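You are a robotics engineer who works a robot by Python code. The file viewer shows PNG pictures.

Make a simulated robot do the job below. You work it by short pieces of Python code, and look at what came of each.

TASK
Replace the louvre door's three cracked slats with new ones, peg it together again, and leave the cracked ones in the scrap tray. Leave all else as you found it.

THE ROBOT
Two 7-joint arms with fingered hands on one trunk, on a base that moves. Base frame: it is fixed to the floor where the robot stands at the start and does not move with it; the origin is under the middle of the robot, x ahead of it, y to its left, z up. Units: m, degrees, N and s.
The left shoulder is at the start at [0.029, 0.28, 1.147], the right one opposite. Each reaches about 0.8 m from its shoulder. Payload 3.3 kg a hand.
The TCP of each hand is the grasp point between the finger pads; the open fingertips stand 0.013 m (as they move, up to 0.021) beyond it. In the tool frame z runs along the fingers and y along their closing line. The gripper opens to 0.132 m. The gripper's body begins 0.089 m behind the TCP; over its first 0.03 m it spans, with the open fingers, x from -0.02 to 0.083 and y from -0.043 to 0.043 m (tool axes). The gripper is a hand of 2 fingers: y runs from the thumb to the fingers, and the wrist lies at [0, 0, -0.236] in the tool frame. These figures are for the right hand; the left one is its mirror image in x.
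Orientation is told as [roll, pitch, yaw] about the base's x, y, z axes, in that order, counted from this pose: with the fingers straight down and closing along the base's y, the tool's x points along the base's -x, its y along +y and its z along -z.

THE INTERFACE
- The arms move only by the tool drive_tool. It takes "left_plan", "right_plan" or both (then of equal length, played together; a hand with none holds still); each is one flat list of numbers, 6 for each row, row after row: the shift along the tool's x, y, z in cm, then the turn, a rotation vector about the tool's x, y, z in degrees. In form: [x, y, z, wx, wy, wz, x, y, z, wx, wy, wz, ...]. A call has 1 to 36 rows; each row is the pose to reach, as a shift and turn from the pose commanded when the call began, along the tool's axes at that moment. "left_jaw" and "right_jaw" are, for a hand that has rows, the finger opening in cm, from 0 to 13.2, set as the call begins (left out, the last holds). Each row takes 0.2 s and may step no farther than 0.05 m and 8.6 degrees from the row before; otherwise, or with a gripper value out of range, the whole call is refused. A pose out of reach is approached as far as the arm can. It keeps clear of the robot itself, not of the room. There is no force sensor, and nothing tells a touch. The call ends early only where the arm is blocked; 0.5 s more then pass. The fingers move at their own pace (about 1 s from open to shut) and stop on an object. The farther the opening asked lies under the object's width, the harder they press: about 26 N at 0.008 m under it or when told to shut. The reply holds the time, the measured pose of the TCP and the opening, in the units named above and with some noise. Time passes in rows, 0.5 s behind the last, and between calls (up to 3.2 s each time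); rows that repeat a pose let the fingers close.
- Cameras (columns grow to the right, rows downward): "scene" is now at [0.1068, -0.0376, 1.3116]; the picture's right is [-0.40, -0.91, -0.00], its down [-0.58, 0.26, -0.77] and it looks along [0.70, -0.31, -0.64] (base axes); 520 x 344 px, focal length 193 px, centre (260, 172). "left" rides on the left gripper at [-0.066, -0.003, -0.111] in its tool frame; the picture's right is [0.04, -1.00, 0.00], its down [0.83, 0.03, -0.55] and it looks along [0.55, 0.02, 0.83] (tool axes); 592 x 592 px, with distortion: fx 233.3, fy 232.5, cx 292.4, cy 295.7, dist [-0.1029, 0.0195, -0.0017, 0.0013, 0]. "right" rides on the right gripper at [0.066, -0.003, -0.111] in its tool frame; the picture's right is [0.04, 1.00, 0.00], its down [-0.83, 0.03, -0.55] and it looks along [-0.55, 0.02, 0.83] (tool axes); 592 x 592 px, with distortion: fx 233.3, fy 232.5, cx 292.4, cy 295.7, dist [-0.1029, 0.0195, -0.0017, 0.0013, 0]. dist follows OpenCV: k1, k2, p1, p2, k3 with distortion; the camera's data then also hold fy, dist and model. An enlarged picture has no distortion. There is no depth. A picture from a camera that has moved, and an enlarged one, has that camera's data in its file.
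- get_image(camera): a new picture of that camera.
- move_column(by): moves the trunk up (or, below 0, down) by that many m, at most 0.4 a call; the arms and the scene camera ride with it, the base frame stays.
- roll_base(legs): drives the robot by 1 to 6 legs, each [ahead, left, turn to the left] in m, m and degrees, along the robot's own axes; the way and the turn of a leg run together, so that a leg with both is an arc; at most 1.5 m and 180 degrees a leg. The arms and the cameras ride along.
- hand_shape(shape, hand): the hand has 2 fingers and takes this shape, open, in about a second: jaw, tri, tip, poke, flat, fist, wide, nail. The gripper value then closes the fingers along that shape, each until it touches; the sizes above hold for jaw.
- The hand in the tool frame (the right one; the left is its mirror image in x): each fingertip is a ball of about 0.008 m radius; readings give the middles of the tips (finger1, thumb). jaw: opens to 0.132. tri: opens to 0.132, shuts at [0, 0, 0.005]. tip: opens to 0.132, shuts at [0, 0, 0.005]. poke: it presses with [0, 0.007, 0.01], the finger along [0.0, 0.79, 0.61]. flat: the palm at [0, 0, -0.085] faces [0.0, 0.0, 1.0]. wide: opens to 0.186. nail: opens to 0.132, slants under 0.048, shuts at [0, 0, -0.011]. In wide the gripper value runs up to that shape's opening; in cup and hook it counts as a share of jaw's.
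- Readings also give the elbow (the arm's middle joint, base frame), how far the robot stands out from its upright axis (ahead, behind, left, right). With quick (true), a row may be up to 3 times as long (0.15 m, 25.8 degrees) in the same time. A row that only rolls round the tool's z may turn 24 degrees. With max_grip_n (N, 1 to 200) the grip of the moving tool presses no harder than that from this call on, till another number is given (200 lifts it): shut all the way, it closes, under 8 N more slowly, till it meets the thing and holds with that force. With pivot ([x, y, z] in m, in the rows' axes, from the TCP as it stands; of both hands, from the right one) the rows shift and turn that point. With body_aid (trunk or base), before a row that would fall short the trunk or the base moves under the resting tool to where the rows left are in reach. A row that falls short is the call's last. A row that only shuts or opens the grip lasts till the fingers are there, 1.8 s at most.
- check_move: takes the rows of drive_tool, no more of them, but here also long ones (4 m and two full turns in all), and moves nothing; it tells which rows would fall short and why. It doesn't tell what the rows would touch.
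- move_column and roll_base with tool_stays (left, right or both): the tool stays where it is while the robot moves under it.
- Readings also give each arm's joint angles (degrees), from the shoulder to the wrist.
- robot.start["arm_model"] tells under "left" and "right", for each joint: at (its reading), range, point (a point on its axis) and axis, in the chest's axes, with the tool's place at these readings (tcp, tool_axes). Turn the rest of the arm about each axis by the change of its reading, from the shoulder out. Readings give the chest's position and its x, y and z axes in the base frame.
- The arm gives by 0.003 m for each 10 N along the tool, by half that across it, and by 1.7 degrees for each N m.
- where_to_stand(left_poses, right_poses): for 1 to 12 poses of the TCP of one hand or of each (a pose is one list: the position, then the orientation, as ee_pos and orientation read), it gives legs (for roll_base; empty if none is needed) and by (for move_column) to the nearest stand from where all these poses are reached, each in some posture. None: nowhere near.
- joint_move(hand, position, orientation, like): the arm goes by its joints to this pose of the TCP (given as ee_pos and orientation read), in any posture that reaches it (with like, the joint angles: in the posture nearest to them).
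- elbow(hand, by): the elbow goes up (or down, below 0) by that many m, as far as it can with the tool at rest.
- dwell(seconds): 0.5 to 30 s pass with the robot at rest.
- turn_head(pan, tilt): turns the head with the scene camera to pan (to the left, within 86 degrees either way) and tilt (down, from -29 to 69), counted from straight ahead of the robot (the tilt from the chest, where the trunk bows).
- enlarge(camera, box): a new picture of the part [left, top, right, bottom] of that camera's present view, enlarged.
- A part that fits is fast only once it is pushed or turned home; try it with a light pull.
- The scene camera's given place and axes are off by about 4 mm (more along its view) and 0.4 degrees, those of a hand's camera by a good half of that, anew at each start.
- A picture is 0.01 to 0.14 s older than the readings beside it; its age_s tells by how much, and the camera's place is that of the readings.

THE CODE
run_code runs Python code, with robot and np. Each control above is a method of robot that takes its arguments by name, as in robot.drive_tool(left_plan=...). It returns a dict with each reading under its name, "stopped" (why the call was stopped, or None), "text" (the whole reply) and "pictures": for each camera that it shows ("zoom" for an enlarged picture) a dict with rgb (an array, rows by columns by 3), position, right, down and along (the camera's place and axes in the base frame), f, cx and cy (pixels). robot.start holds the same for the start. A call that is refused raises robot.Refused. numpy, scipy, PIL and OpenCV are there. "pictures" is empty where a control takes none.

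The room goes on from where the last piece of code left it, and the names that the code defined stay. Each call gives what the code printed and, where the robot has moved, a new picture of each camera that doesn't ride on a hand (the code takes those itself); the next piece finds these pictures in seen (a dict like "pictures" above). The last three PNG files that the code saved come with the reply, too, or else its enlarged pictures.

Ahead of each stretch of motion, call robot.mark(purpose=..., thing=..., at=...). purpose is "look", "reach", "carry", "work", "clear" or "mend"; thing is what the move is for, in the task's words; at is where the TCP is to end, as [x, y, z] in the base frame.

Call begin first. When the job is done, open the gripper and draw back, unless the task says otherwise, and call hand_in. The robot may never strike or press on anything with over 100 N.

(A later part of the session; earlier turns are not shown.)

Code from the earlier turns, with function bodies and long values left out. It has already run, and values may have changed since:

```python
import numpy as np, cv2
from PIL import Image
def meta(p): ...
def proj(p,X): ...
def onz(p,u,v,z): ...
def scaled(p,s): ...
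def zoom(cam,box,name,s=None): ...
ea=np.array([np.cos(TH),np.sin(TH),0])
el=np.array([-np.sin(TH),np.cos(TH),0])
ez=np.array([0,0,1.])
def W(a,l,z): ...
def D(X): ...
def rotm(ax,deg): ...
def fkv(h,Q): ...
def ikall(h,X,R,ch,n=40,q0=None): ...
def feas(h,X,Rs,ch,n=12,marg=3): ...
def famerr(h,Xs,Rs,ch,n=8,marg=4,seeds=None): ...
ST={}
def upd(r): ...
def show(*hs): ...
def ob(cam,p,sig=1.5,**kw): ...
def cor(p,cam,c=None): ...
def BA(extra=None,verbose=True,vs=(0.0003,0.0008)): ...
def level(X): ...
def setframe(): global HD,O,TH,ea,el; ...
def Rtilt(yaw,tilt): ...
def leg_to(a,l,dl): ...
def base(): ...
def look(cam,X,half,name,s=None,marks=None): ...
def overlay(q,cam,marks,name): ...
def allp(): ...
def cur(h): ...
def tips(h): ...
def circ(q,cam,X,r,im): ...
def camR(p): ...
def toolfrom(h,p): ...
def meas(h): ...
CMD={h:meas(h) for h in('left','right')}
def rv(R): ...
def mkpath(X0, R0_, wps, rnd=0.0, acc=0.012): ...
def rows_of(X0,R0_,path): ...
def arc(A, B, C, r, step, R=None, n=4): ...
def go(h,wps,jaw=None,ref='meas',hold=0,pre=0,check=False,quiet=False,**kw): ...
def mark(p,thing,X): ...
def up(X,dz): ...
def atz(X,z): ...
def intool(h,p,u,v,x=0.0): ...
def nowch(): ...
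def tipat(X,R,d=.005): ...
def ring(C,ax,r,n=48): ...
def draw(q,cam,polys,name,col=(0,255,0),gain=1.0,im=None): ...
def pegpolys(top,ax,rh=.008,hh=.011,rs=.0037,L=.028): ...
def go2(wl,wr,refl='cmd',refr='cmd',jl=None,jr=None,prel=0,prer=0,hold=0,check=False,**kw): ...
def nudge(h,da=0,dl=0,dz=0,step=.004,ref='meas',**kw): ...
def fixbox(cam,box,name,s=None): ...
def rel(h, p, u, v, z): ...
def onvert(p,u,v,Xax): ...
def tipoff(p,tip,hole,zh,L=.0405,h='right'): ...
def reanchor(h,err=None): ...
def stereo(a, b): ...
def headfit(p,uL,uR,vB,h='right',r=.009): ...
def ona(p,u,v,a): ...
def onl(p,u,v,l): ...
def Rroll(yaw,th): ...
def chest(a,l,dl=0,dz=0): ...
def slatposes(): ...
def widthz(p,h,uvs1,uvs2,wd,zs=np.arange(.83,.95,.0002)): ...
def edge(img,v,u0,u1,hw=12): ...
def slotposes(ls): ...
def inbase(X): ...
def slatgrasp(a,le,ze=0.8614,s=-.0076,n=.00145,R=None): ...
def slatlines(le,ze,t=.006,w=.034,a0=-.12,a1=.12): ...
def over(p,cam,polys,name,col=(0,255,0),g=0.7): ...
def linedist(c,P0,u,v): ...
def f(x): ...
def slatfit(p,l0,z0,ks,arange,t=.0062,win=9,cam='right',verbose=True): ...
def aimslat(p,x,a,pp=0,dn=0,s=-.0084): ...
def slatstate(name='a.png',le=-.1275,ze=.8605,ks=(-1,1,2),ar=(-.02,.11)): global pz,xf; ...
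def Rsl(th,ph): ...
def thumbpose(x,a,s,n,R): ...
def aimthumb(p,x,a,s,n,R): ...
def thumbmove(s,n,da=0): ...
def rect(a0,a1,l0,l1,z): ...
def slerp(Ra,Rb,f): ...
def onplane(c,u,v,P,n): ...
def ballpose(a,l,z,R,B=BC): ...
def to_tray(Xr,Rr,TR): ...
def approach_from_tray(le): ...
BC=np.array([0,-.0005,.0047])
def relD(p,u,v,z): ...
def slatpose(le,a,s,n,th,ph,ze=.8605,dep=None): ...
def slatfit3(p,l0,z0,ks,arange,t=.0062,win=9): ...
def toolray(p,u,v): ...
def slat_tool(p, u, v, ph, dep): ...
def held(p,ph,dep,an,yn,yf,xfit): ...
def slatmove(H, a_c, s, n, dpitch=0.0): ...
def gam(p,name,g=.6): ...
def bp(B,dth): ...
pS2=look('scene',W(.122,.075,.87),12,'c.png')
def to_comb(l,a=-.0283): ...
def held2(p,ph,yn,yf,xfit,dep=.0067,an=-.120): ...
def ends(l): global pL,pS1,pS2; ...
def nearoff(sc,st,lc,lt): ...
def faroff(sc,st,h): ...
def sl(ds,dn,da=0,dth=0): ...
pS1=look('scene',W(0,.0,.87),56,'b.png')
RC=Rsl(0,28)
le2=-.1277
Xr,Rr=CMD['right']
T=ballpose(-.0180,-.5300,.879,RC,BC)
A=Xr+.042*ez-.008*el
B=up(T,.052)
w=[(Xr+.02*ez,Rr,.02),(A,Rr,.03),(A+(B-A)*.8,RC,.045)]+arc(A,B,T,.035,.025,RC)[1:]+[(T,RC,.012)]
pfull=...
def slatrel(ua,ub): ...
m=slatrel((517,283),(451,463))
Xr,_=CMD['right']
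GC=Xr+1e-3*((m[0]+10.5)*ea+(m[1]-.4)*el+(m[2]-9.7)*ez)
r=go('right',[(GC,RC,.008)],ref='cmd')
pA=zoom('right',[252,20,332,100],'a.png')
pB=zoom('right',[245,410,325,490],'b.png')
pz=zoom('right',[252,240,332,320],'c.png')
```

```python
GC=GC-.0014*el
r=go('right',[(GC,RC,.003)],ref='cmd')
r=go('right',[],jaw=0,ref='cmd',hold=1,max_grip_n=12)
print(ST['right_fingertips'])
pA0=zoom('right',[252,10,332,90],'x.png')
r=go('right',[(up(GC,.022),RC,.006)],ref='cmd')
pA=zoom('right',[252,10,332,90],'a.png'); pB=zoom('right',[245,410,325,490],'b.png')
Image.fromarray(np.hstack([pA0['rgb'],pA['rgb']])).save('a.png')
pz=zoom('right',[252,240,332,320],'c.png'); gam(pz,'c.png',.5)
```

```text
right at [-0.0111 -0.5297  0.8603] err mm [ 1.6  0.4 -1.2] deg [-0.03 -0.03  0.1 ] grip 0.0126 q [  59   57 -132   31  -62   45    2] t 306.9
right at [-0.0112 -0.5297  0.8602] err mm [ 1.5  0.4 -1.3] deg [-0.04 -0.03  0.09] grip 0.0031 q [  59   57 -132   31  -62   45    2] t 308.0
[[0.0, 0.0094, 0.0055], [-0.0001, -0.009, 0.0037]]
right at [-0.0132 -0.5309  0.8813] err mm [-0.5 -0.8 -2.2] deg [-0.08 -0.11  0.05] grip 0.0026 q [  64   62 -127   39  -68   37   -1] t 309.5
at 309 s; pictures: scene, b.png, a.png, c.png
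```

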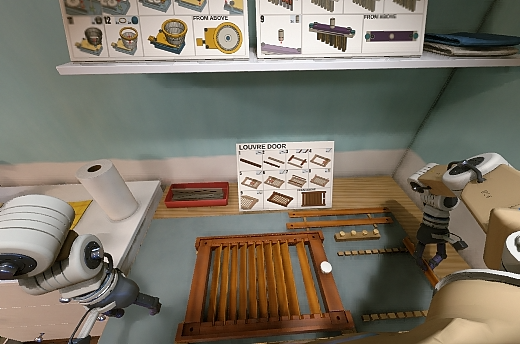

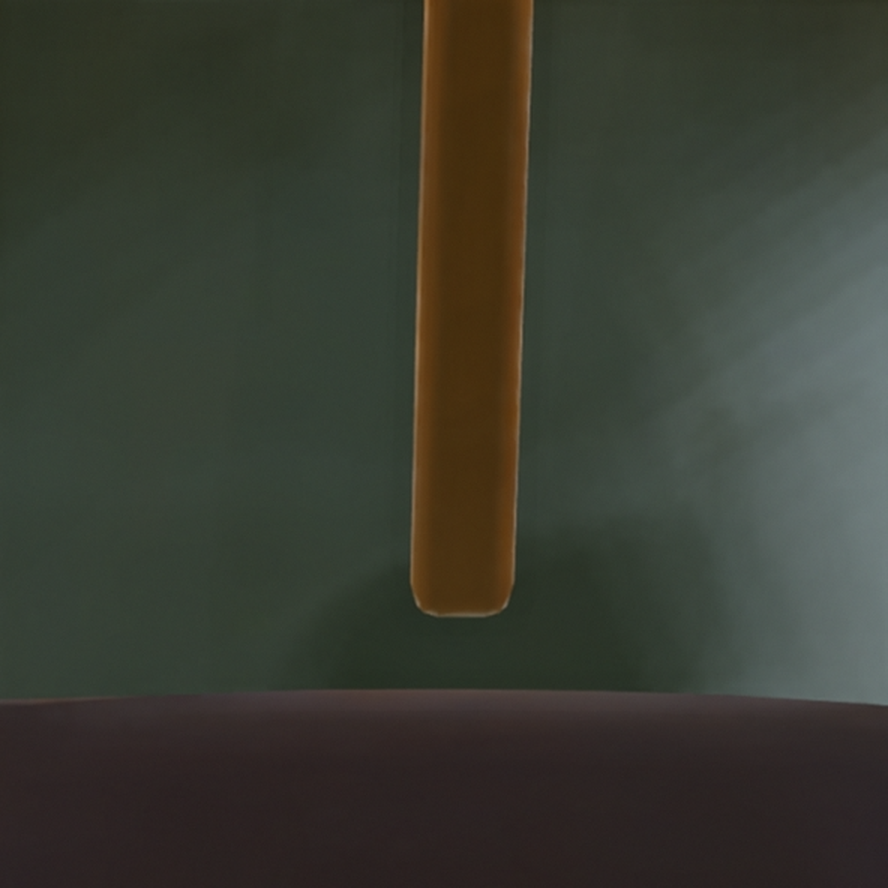

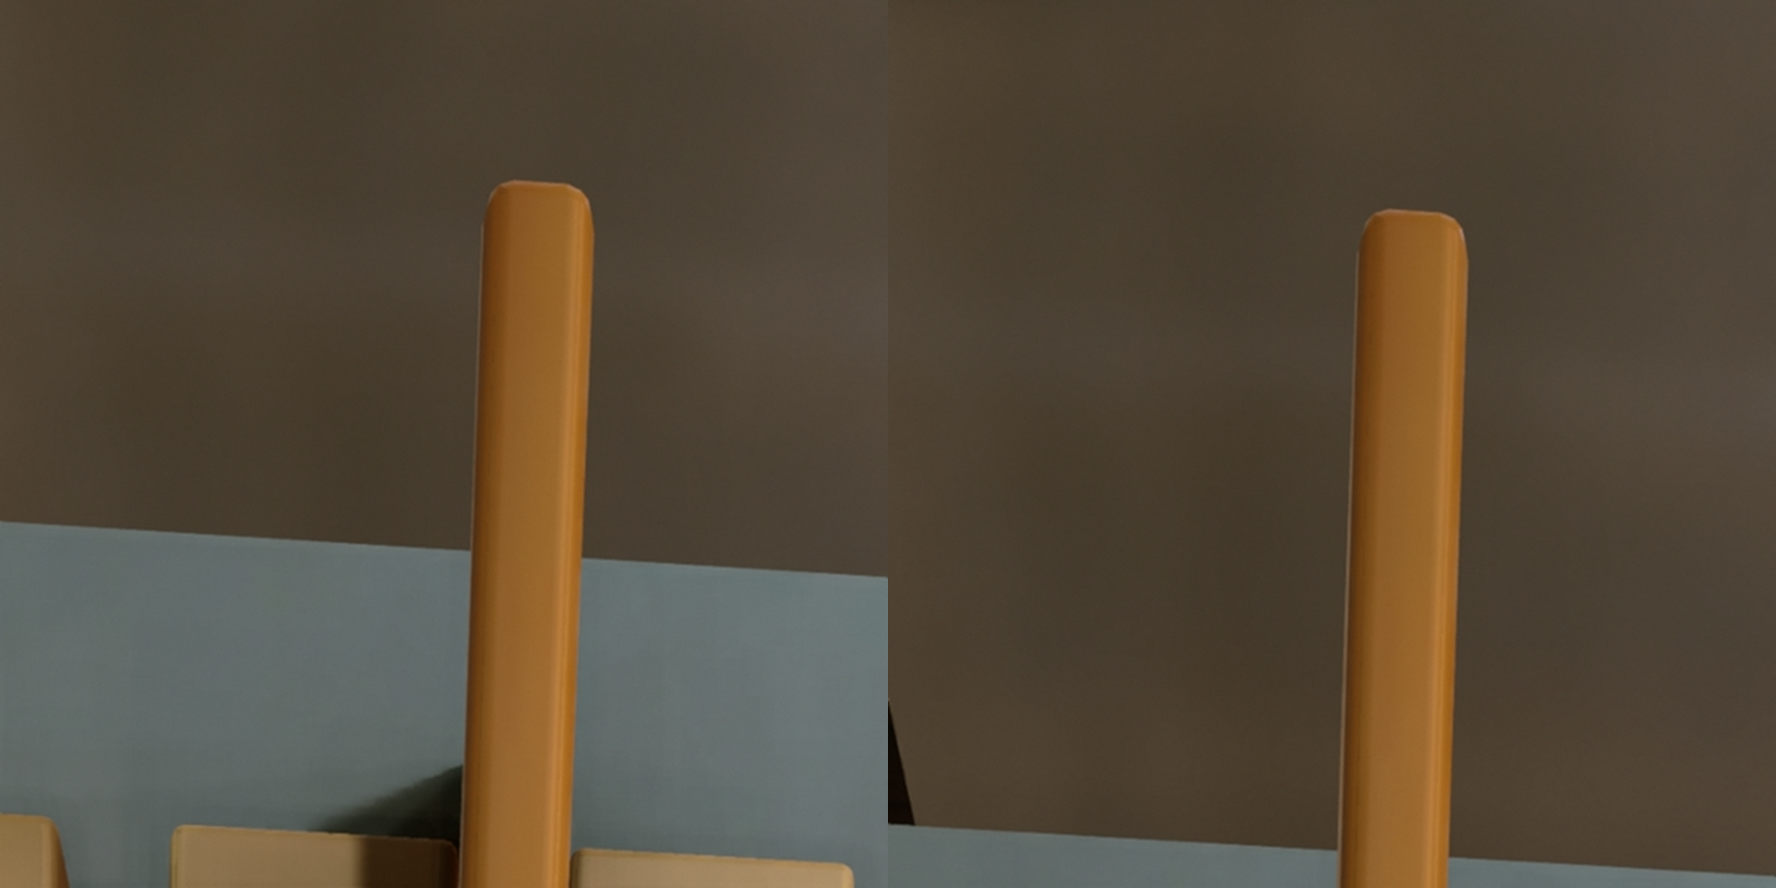

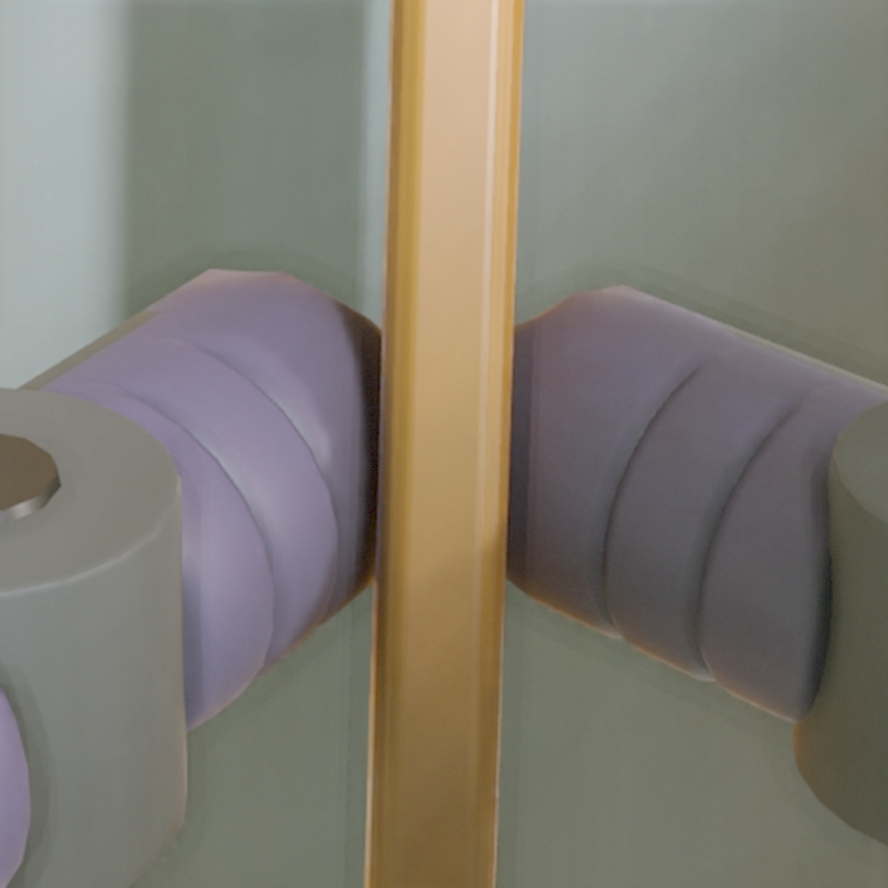

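```python
def slatpitch(pa,ua,pb,ub,dep):
    uS=Rsl(0,28).T@ez; ax=Rsl(0,28).T@ea
    rays=[toolray(pa,*ua),toolray(pb,*ub)]
    def pts(t):
        n=np.cos(t)*uS-np.sin(t)*ax; x=np.cos(t)*ax+np.sin(t)*uS
        P=[o+d*((BC+dep*n-o)@n)/(d@n) for o,d in rays]; return [((p-BC)@x,p[1]) for p in P]
    return pts
print([ (dep,round(slat_tool(pA0,540,182,28,dep)[0],1)) for dep in (.009,.010,.011)])
pts=slatpitch(pA,(526,210),pB,(462,616),.0102)
for t in (0,.5,1,1.5): print(t,np.round(np.array(pts(np.radians(t)))*1e3,1).ravel())
```

```text
[(0.009, np.float64(-132.4)), (0.01, np.float64(-131.4)), (0.011, np.float64(-130.3))]
0 [-129.8    0.1  110.8    1.4]
0.5 [-130.9    0.1  110.     1.4]
1 [-132.1    0.1  109.2    1.4]
1.5 [-133.3    0.1  108.4    1.4]
at 309 s; pictures: none, as the robot has not moved
```

```python
import inspect
print(D(CMD['right'][0]), D(meas('right')[0]))
```

```text
[-0.0127 -0.5301  0.8834] [-0.0132 -0.5309  0.8813]
at 309 s; pictures: none, as the robot has not moved
```

```python
PI2,RI=slatpose(le2,.0125,.0135,.0035,30,28.6,ze=.8600,dep=.008)
PI2=PI2+.0005*ez+.001*el
print(D(PI2),D(GC),BC)
wp=[(up(GC,.06),RC,.025),(up(GC,.08)+.03*el+.004*ea,slerp(RC,RI,.1),.03),(PI2+.047*ez-.025*el,RI,.045),(PI2+.025*ez-.004*el,RI,.02),(PI2,RI,.01)]
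go('right',wp,ref='cmd',check=True)
p=robot.get_image(camera='scene')['pictures']['scene']; Image.fromarray(p['rgb']).resize((1040,688)).save('a.png')
p=robot.get_image(camera='right')['pictures']['right']; Image.fromarray(p['rgb']).save('b.png')
p=robot.get_image(camera='left')['pictures']['left']; Image.fromarray(p['rgb']).save('c.png')
```

```text
[ 0.0147 -0.1474  0.8971] [-0.0127 -0.5301  0.8614] [ 0.     -0.0005  0.0047]
17 every row is in reach
right fingertips at the last pose, as now bent (base frame): [[0.743, -0.371, 0.896], [0.746, -0.386, 0.888]]
at 309 s; pictures: scene, a.png, b.png, c.png
```

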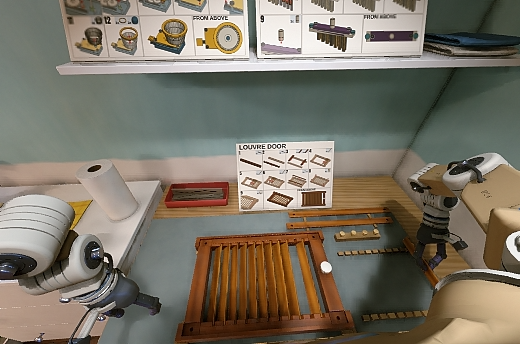

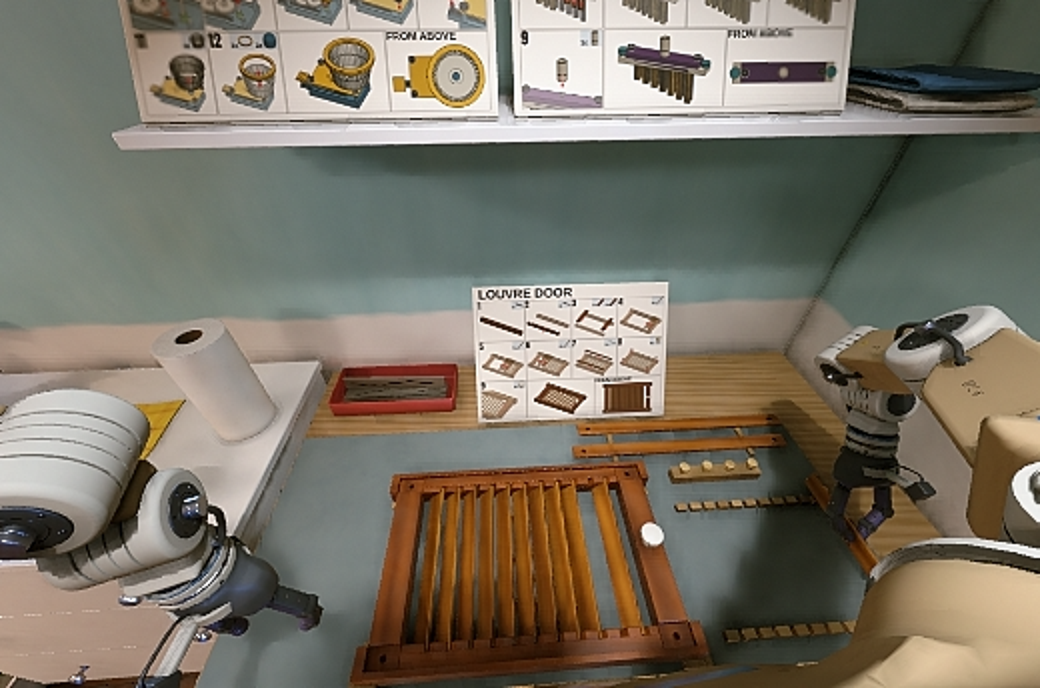

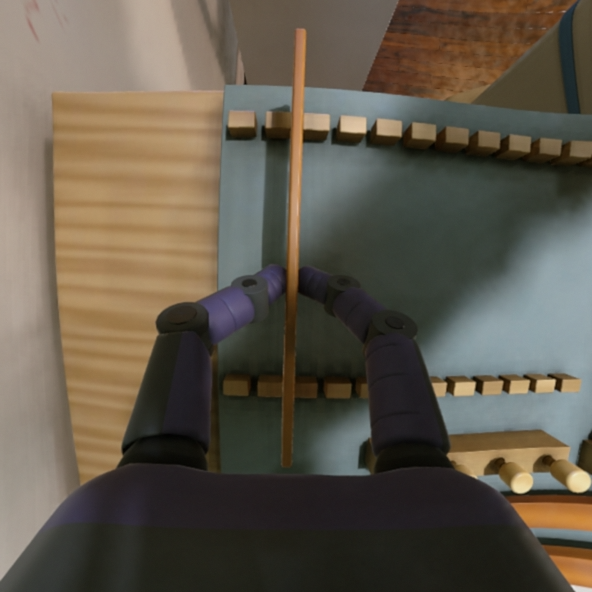

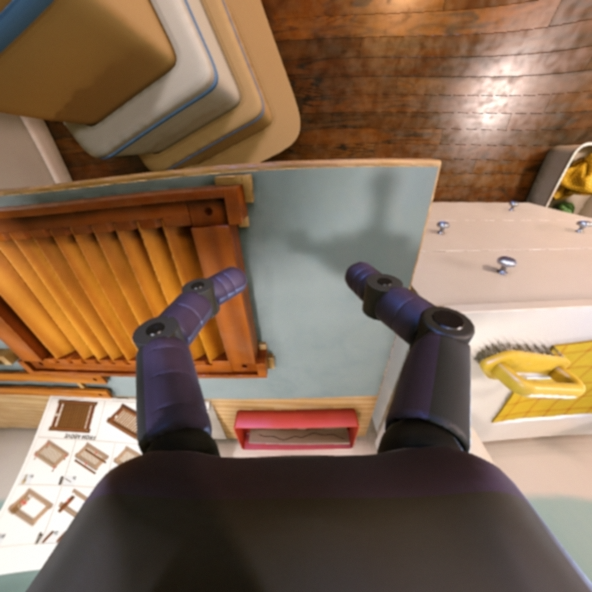

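```python
mark('carry','new slat',PI2)
r=go('right',wp,ref='cmd',hold=2,max_grip_n=12)
print(r['stopped'], [w for w in ('reach','short') if w in r['text']])
p=zoom('right',[162,130,422,470],'a.png')
pR=p
ends(le2-.005)
```

```text
right at [ 0.0166 -0.1487  0.8961] err mm [ 1.9 -1.3 -1. ] deg [-0.06  0.08  0.04] grip 0.0026 q [  69   53 -107   80  -54   34   40] t 313.9
None []
at 314 s; pictures: scene, a.png, b.png, c.png
```

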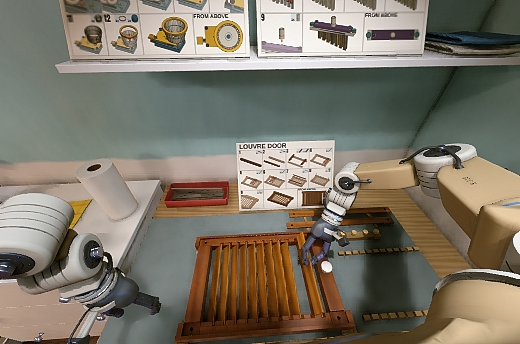

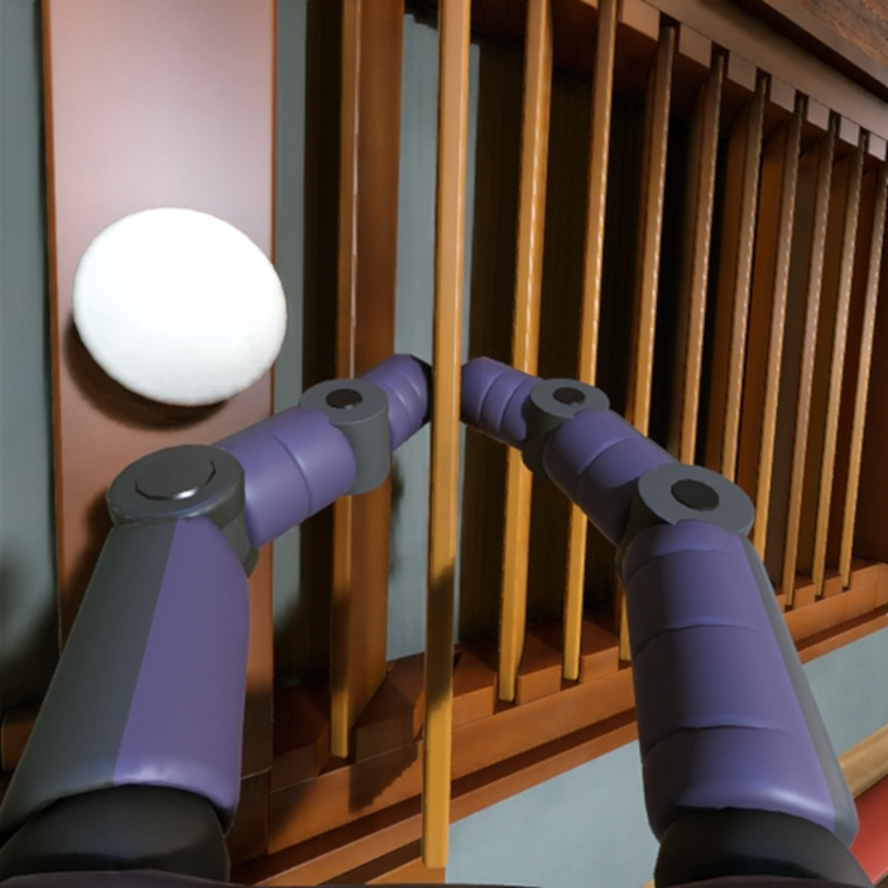

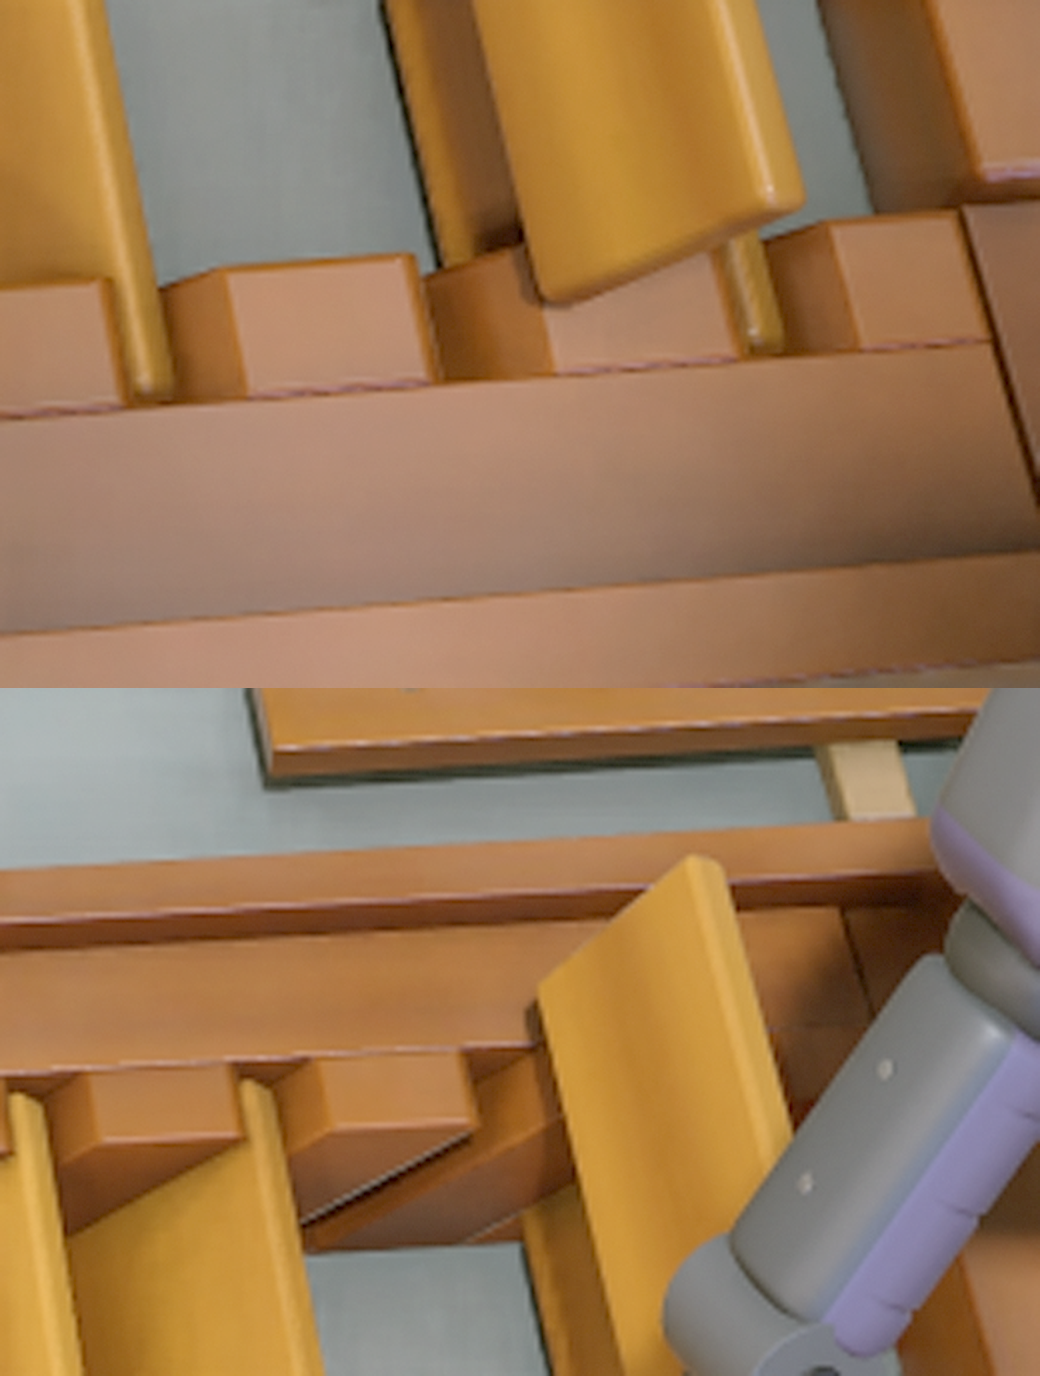

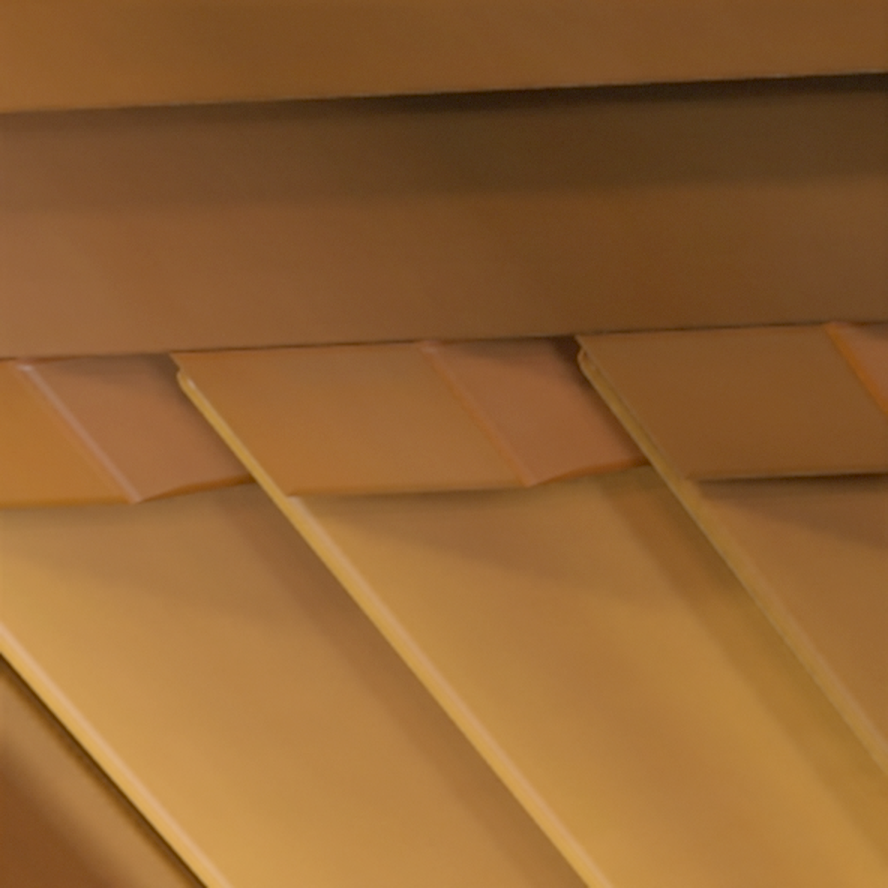

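```python
xf=slatfit3(pR,le2,.8605,[1,2,3],(-.10,.10))
print(held2(pR,28.6,.0001,.0014,xf,dep=.010,an=-.131))
pN=look('right',W(-.118,le2-.005,.868),20,'a.png'); gam(pN,'a.png')
pF=look('right',W(.118,le2-.005,.868),30,'b.png'); gam(pF,'b.png')
p=robot.get_image(camera='left')['pictures']['left']; print(proj(cor(p,'left'),W(-.118,le2-.005,.868)))
pL=zoom('left',[0,205,50,255],'c.png'); gam(pL,'c.png')
```

```text
fit [-0.1278  0.8611] yaw,pitch deg [0.1  0.03] [(1, 42), (2, 37), (3, 35)]
[[-116.6875   12.4435    3.0622]
 [ 123.3125   11.9288    3.7791]]
[[-44.5646 236.5126]]
at 314 s; pictures: a.png, b.png, c.png
```

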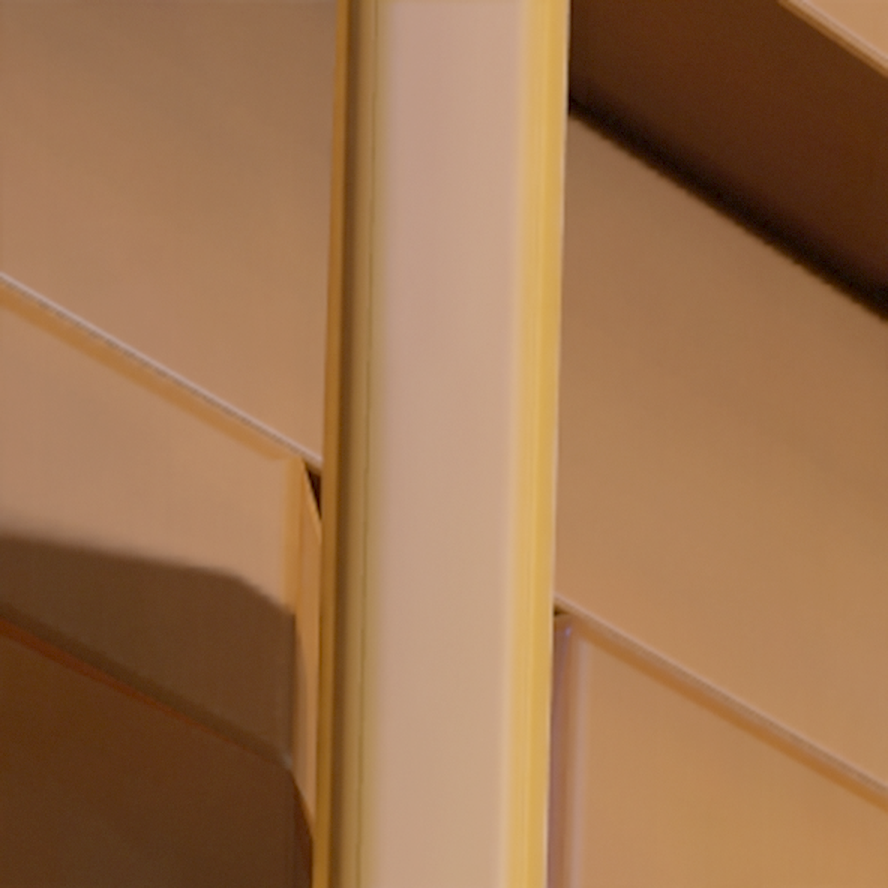

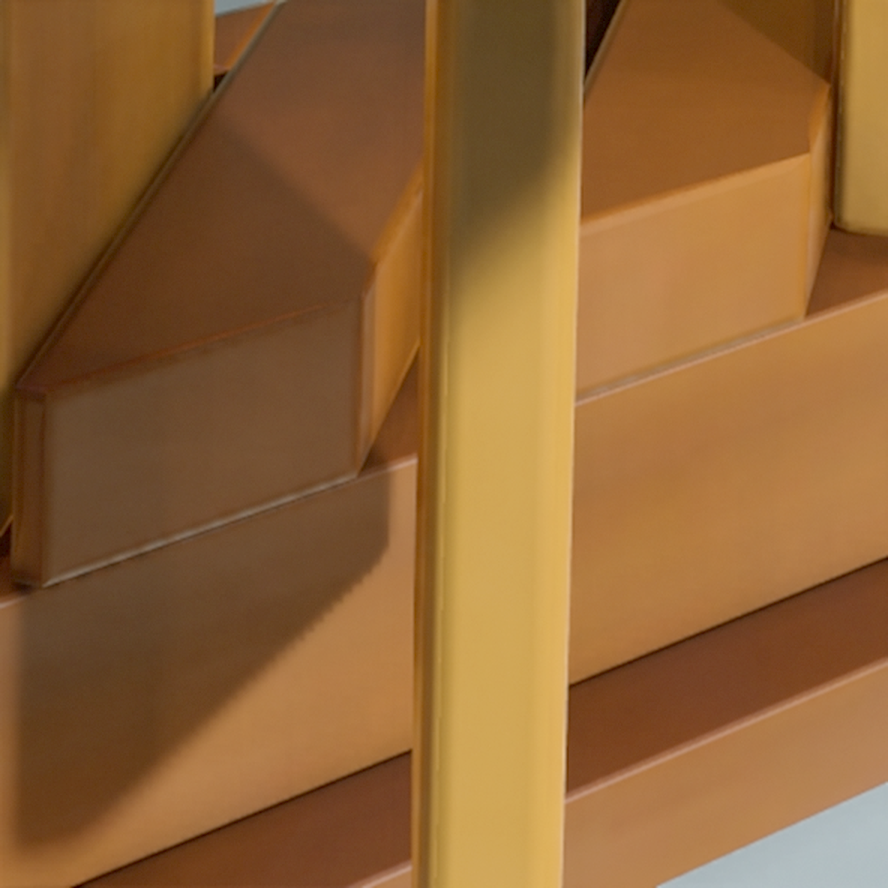

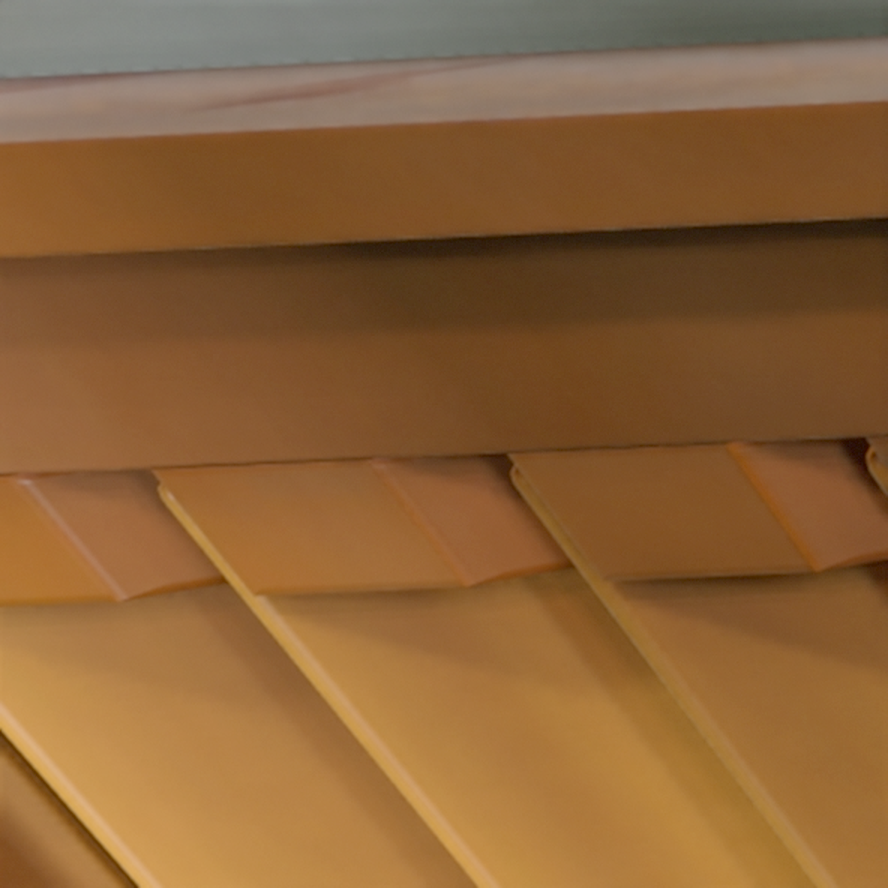

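```python
c=cor(pS1,'scene')
for h in (4,6,8,10):
    d=(D(onz(c,538,296,.864+h*1e-3))-D(onz(c,437,382,.864)))*1e3; print(h,'near corner-tip',d.round(1),' s,n',((d[2]-d[1])/2**.5).round(1),((d[2]+d[1])/2**.5).round(1))
    faroff((541,300),(466,361),h)
print(D(onz(c,437,382,.864)),D(onz(c,556,375,.864)),D(onz(cor(pS2,'scene'),466,361,.864)))
# near end as seen by the right camera
p=robot.get_image(camera='right')['pictures']['right']
pN2=look('right',W(-.118,le2-.015,.885),45,'a.png'); gam(pN2,'a.png')
```

```text
4 near corner-tip [  5.2 -10.6   4. ]  s,n 10.3 -4.6
far corner-tip [  5.7 -10.5   4. ]  s,n 10.3 -4.6
6 near corner-tip [  4.8 -10.1   6. ]  s,n 11.4 -2.9
far corner-tip [  4.5 -10.    6. ]  s,n 11.3 -2.8
8 near corner-tip [ 4.3 -9.6  8. ]  s,n 12.4 -1.1
far corner-tip [ 3.3 -9.5  8. ]  s,n 12.4 -1.1
10 near corner-tip [ 3.9 -9.1 10. ]  s,n 13.5 0.6
far corner-tip [ 2.1 -9.  10. ]  s,n 13.5 0.7
[-0.1201 -0.1239  0.864 ] [-0.1202 -0.1355  0.864 ] [ 0.1221 -0.1247  0.864 ]
at 314 s; pictures: a.png
```

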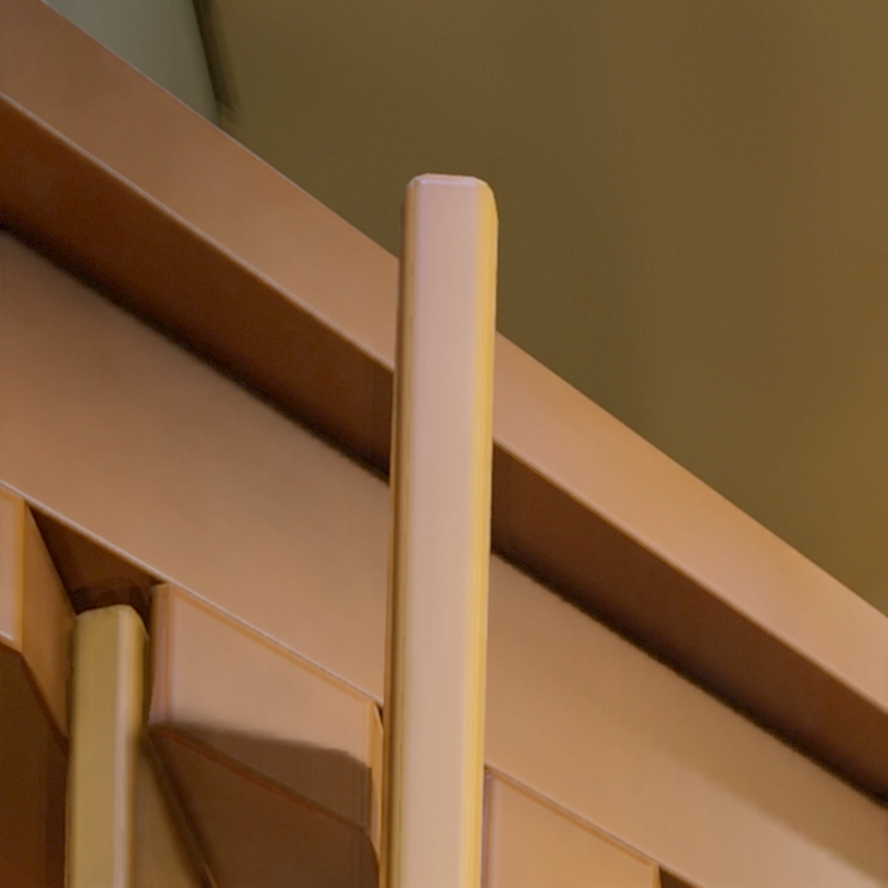

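```python
X0,R_=CMD['right']; B0=X0+R_@BC
mark('carry','new slat',sl(-10.3,-3.0,-2.7)[0])
r=go('right',[(*sl(-2.5,-.7,-2.7),.003),(*sl(-10.3,-3.0,-2.7),.003)],ref='cmd',hold=1,max_grip_n=12)
pR=zoom('right',[162,130,422,470],'a.png')
xf=slatfit3(pR,le2,.8605,[1,2,3],(-.10,.10))
print(held2(pR,28.6,.0001,.0014,xf,dep=.010,an=-.131))
ends(le2-.005)
pN=look('right',W(-.118,le2-.005,.868),20,'c.png'); gam(pN,'c.png')
```

```text
right at [ 0.0137 -0.1417  0.8866] err mm [ 1.7  0.5 -1.2] deg [0.   0.2  0.11] grip 0.0026 q [  68   51 -107   79  -53   33   40] t 315.2
fit [-0.1191  0.8516] yaw,pitch deg [0.06 0.02] [(1, 43), (2, 25), (3, 18)]
[[-119.6373   13.9826    1.8794]
 [ 120.361    12.8607    2.6021]]
at 315 s; pictures: scene, a.png, b.png, c.png
```

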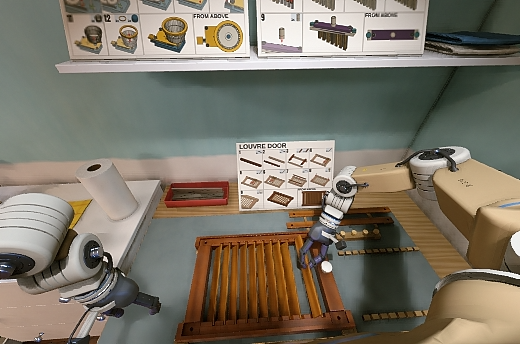

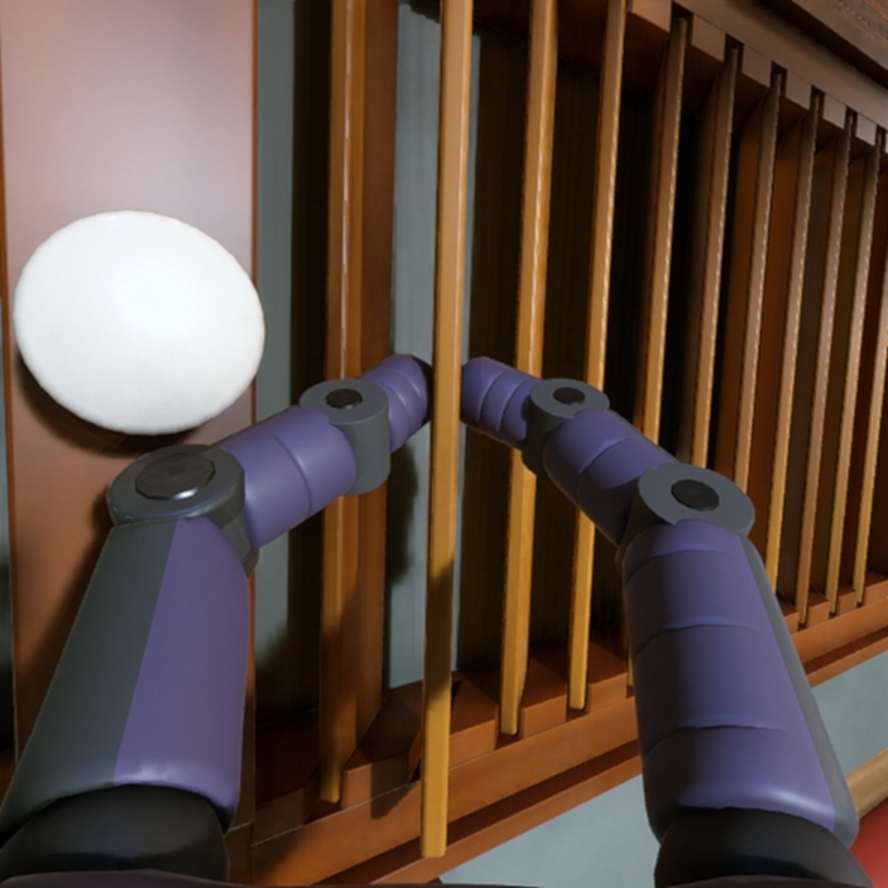

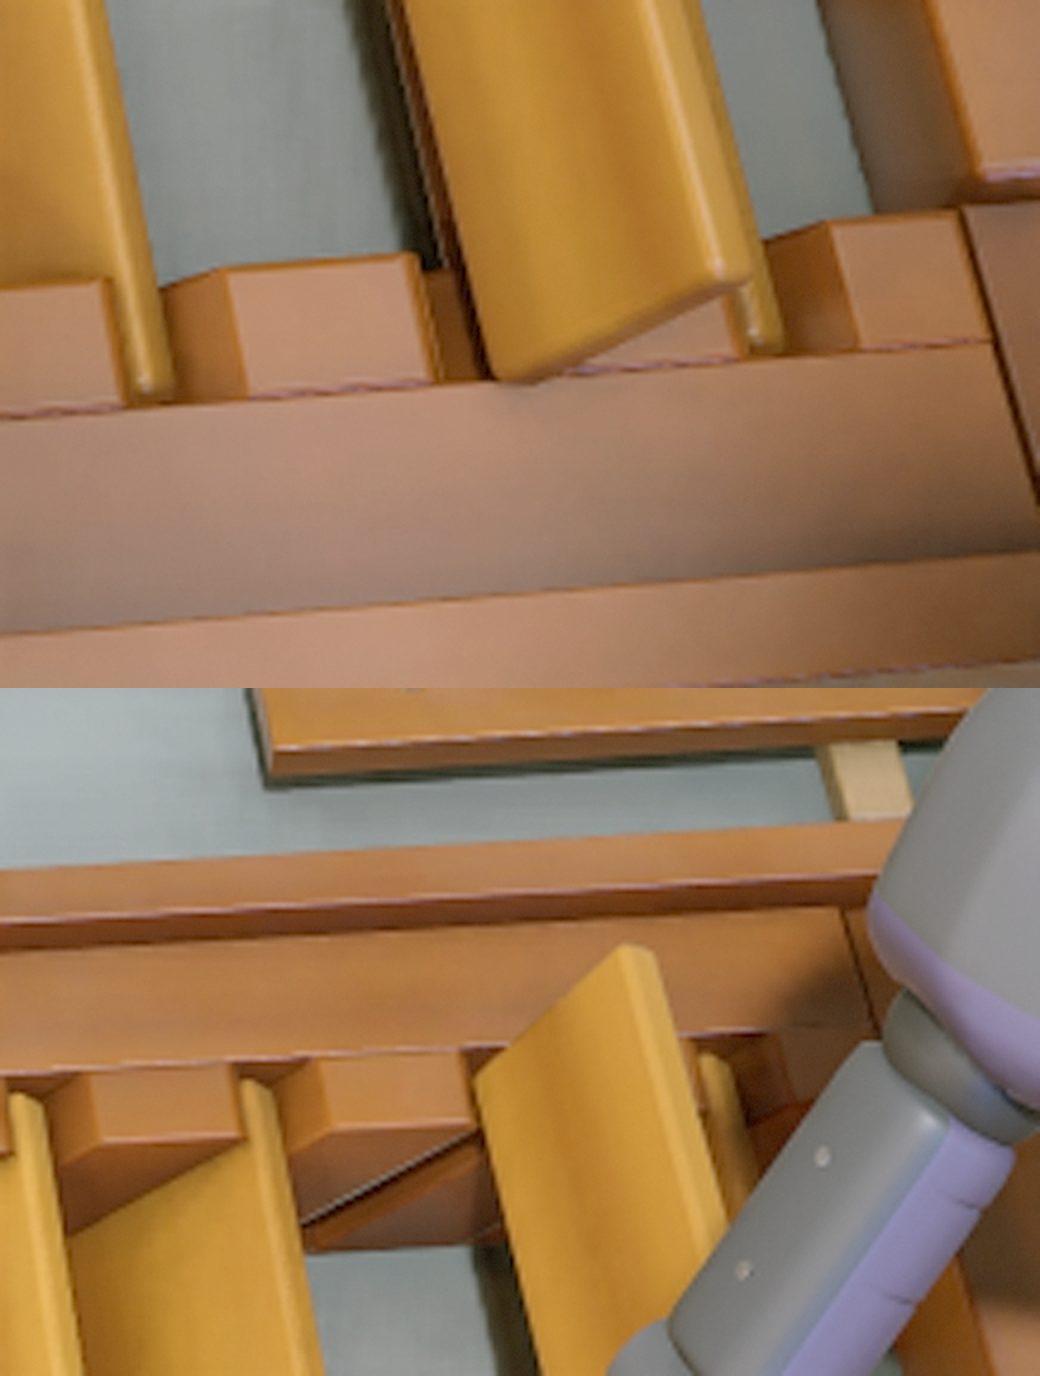

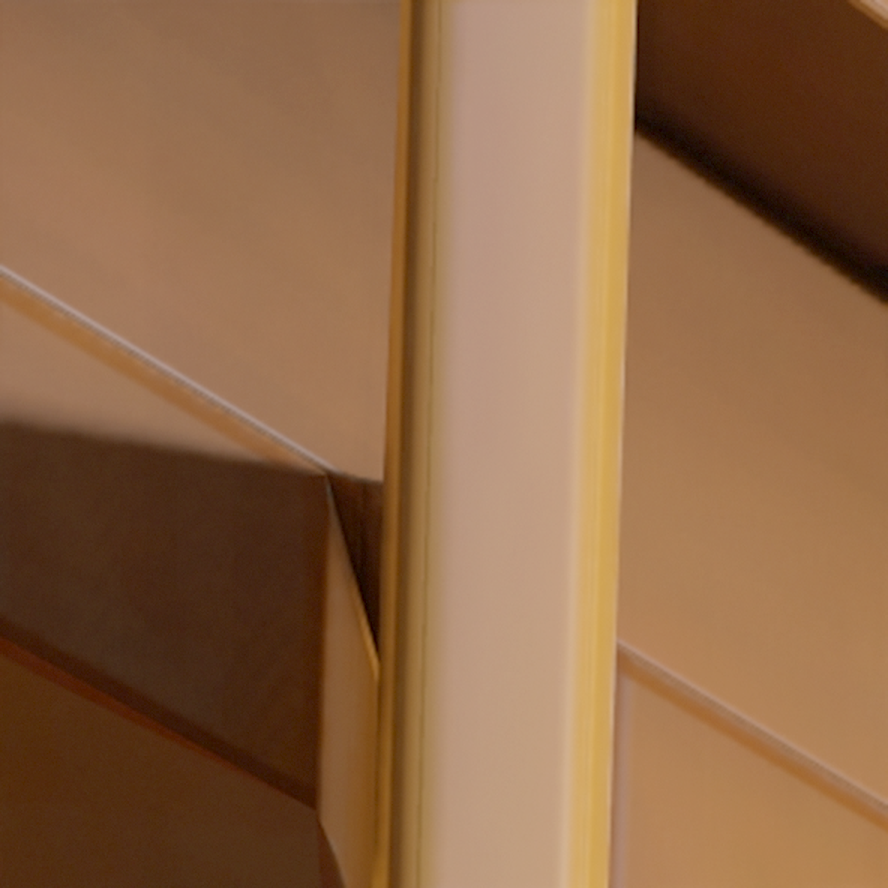

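```python
c=cor(pS1,'scene')
for h in (-4,-2,0,2,4):
    d=(D(onz(c,492,374,.864+h*1e-3))-D(onz(c,437,382,.864)))*1e3; print(h,'near corner-tip',d.round(1),' s,n',((d[2]-d[1])/2**.5).round(1),((d[2]+d[1])/2**.5).round(1))
    faroff((476,390),(466,361),h)
q1=look('scene',W(-.120,le2-.001,.865),5,'a.png'); gam(q1,'a.png')
q2=look('scene',W(.121,le2-.001,.865),5,'b.png'); gam(q2,'b.png')
```

```text
-4 near corner-tip [ 1.2 -6.4 -4. ]  s,n 1.7 -7.3
far corner-tip [-1.8 -1.4 -4. ]  s,n -1.8 -3.8
-2 near corner-tip [ 0.7 -5.9 -2. ]  s,n 2.8 -5.6
far corner-tip [-3.  -0.9 -2. ]  s,n -0.8 -2.1
0 near corner-tip [ 0.3 -5.4  0. ]  s,n 3.8 -3.8
far corner-tip [-4.2 -0.5 -0. ]  s,n 0.3 -0.3
2 near corner-tip [-0.1 -5.   2. ]  s,n 4.9 -2.1
far corner-tip [-5.3 -0.   2. ]  s,n 1.4 1.4
4 near corner-tip [-0.6 -4.5  4. ]  s,n 6.0 -0.3
far corner-tip [-6.5  0.4  4. ]  s,n 2.5 3.1
at 315 s; pictures: a.png, b.png
```

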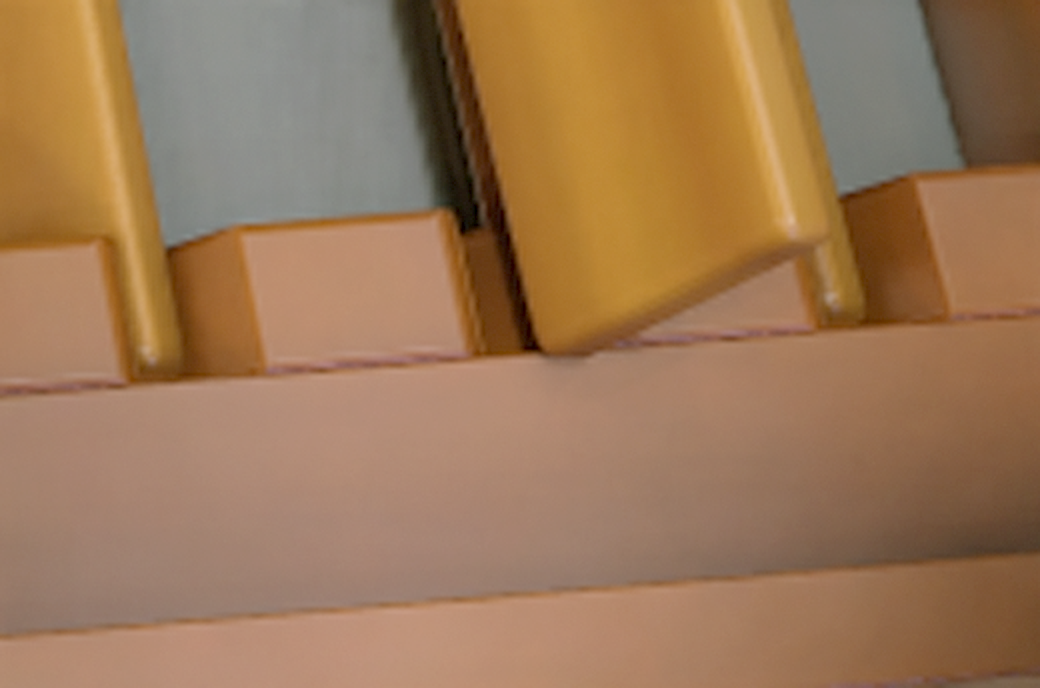

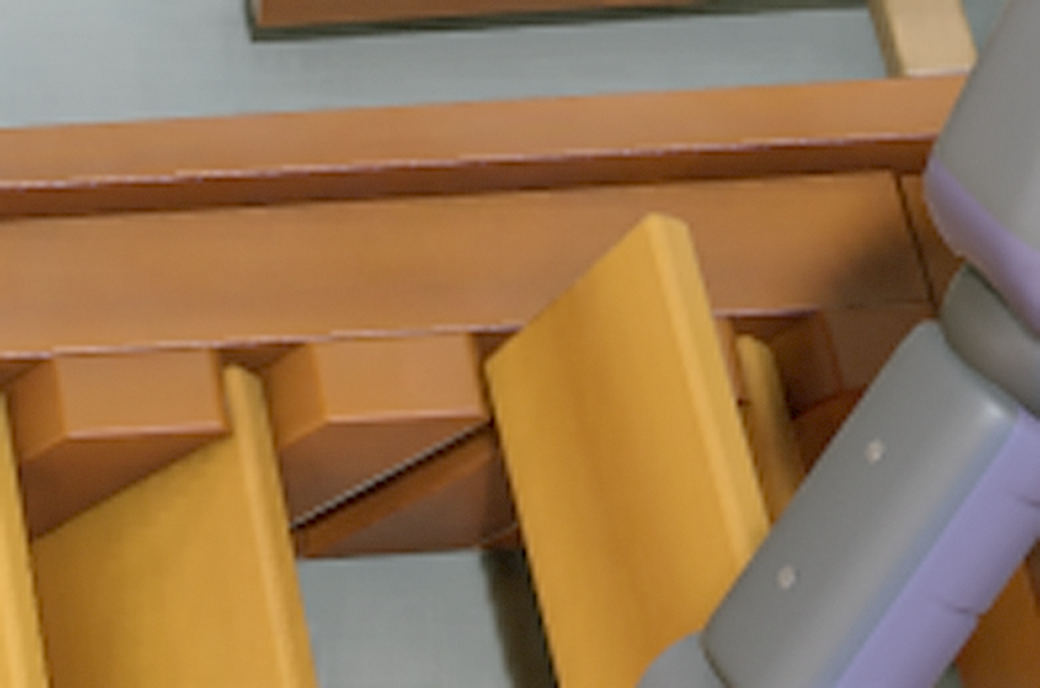

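```python
n30=np.cos(np.radians(30))*el+.5*ez
X0,R_=CMD['right']; B0=X0+R_@BC
Ra=R_.copy()
w1=sl(0,0,1.6)
R_=rotm(n30,-.8)@R_
w2=sl(-.5,0,1.4)
mark('carry','new slat',w2[0])
r=go('right',[(*w1,.003),(*w2,.003)],ref='cmd',hold=1,max_grip_n=12)
pR=zoom('right',[162,130,422,470],'a.png')
ends(le2-.005)
pN=look('right',W(-.118,le2-.005,.868),20,'c.png'); gam(pN,'c.png')
```

```text
right at [ 0.013  -0.1417  0.8859] err mm [-0.4  0.2 -1.4] deg [0.02 0.08 0.25] grip 0.0026 q [  68   52 -106   80  -52   32   41] t 316.0
at 316 s; pictures: scene, a.png, b.png, c.png
```

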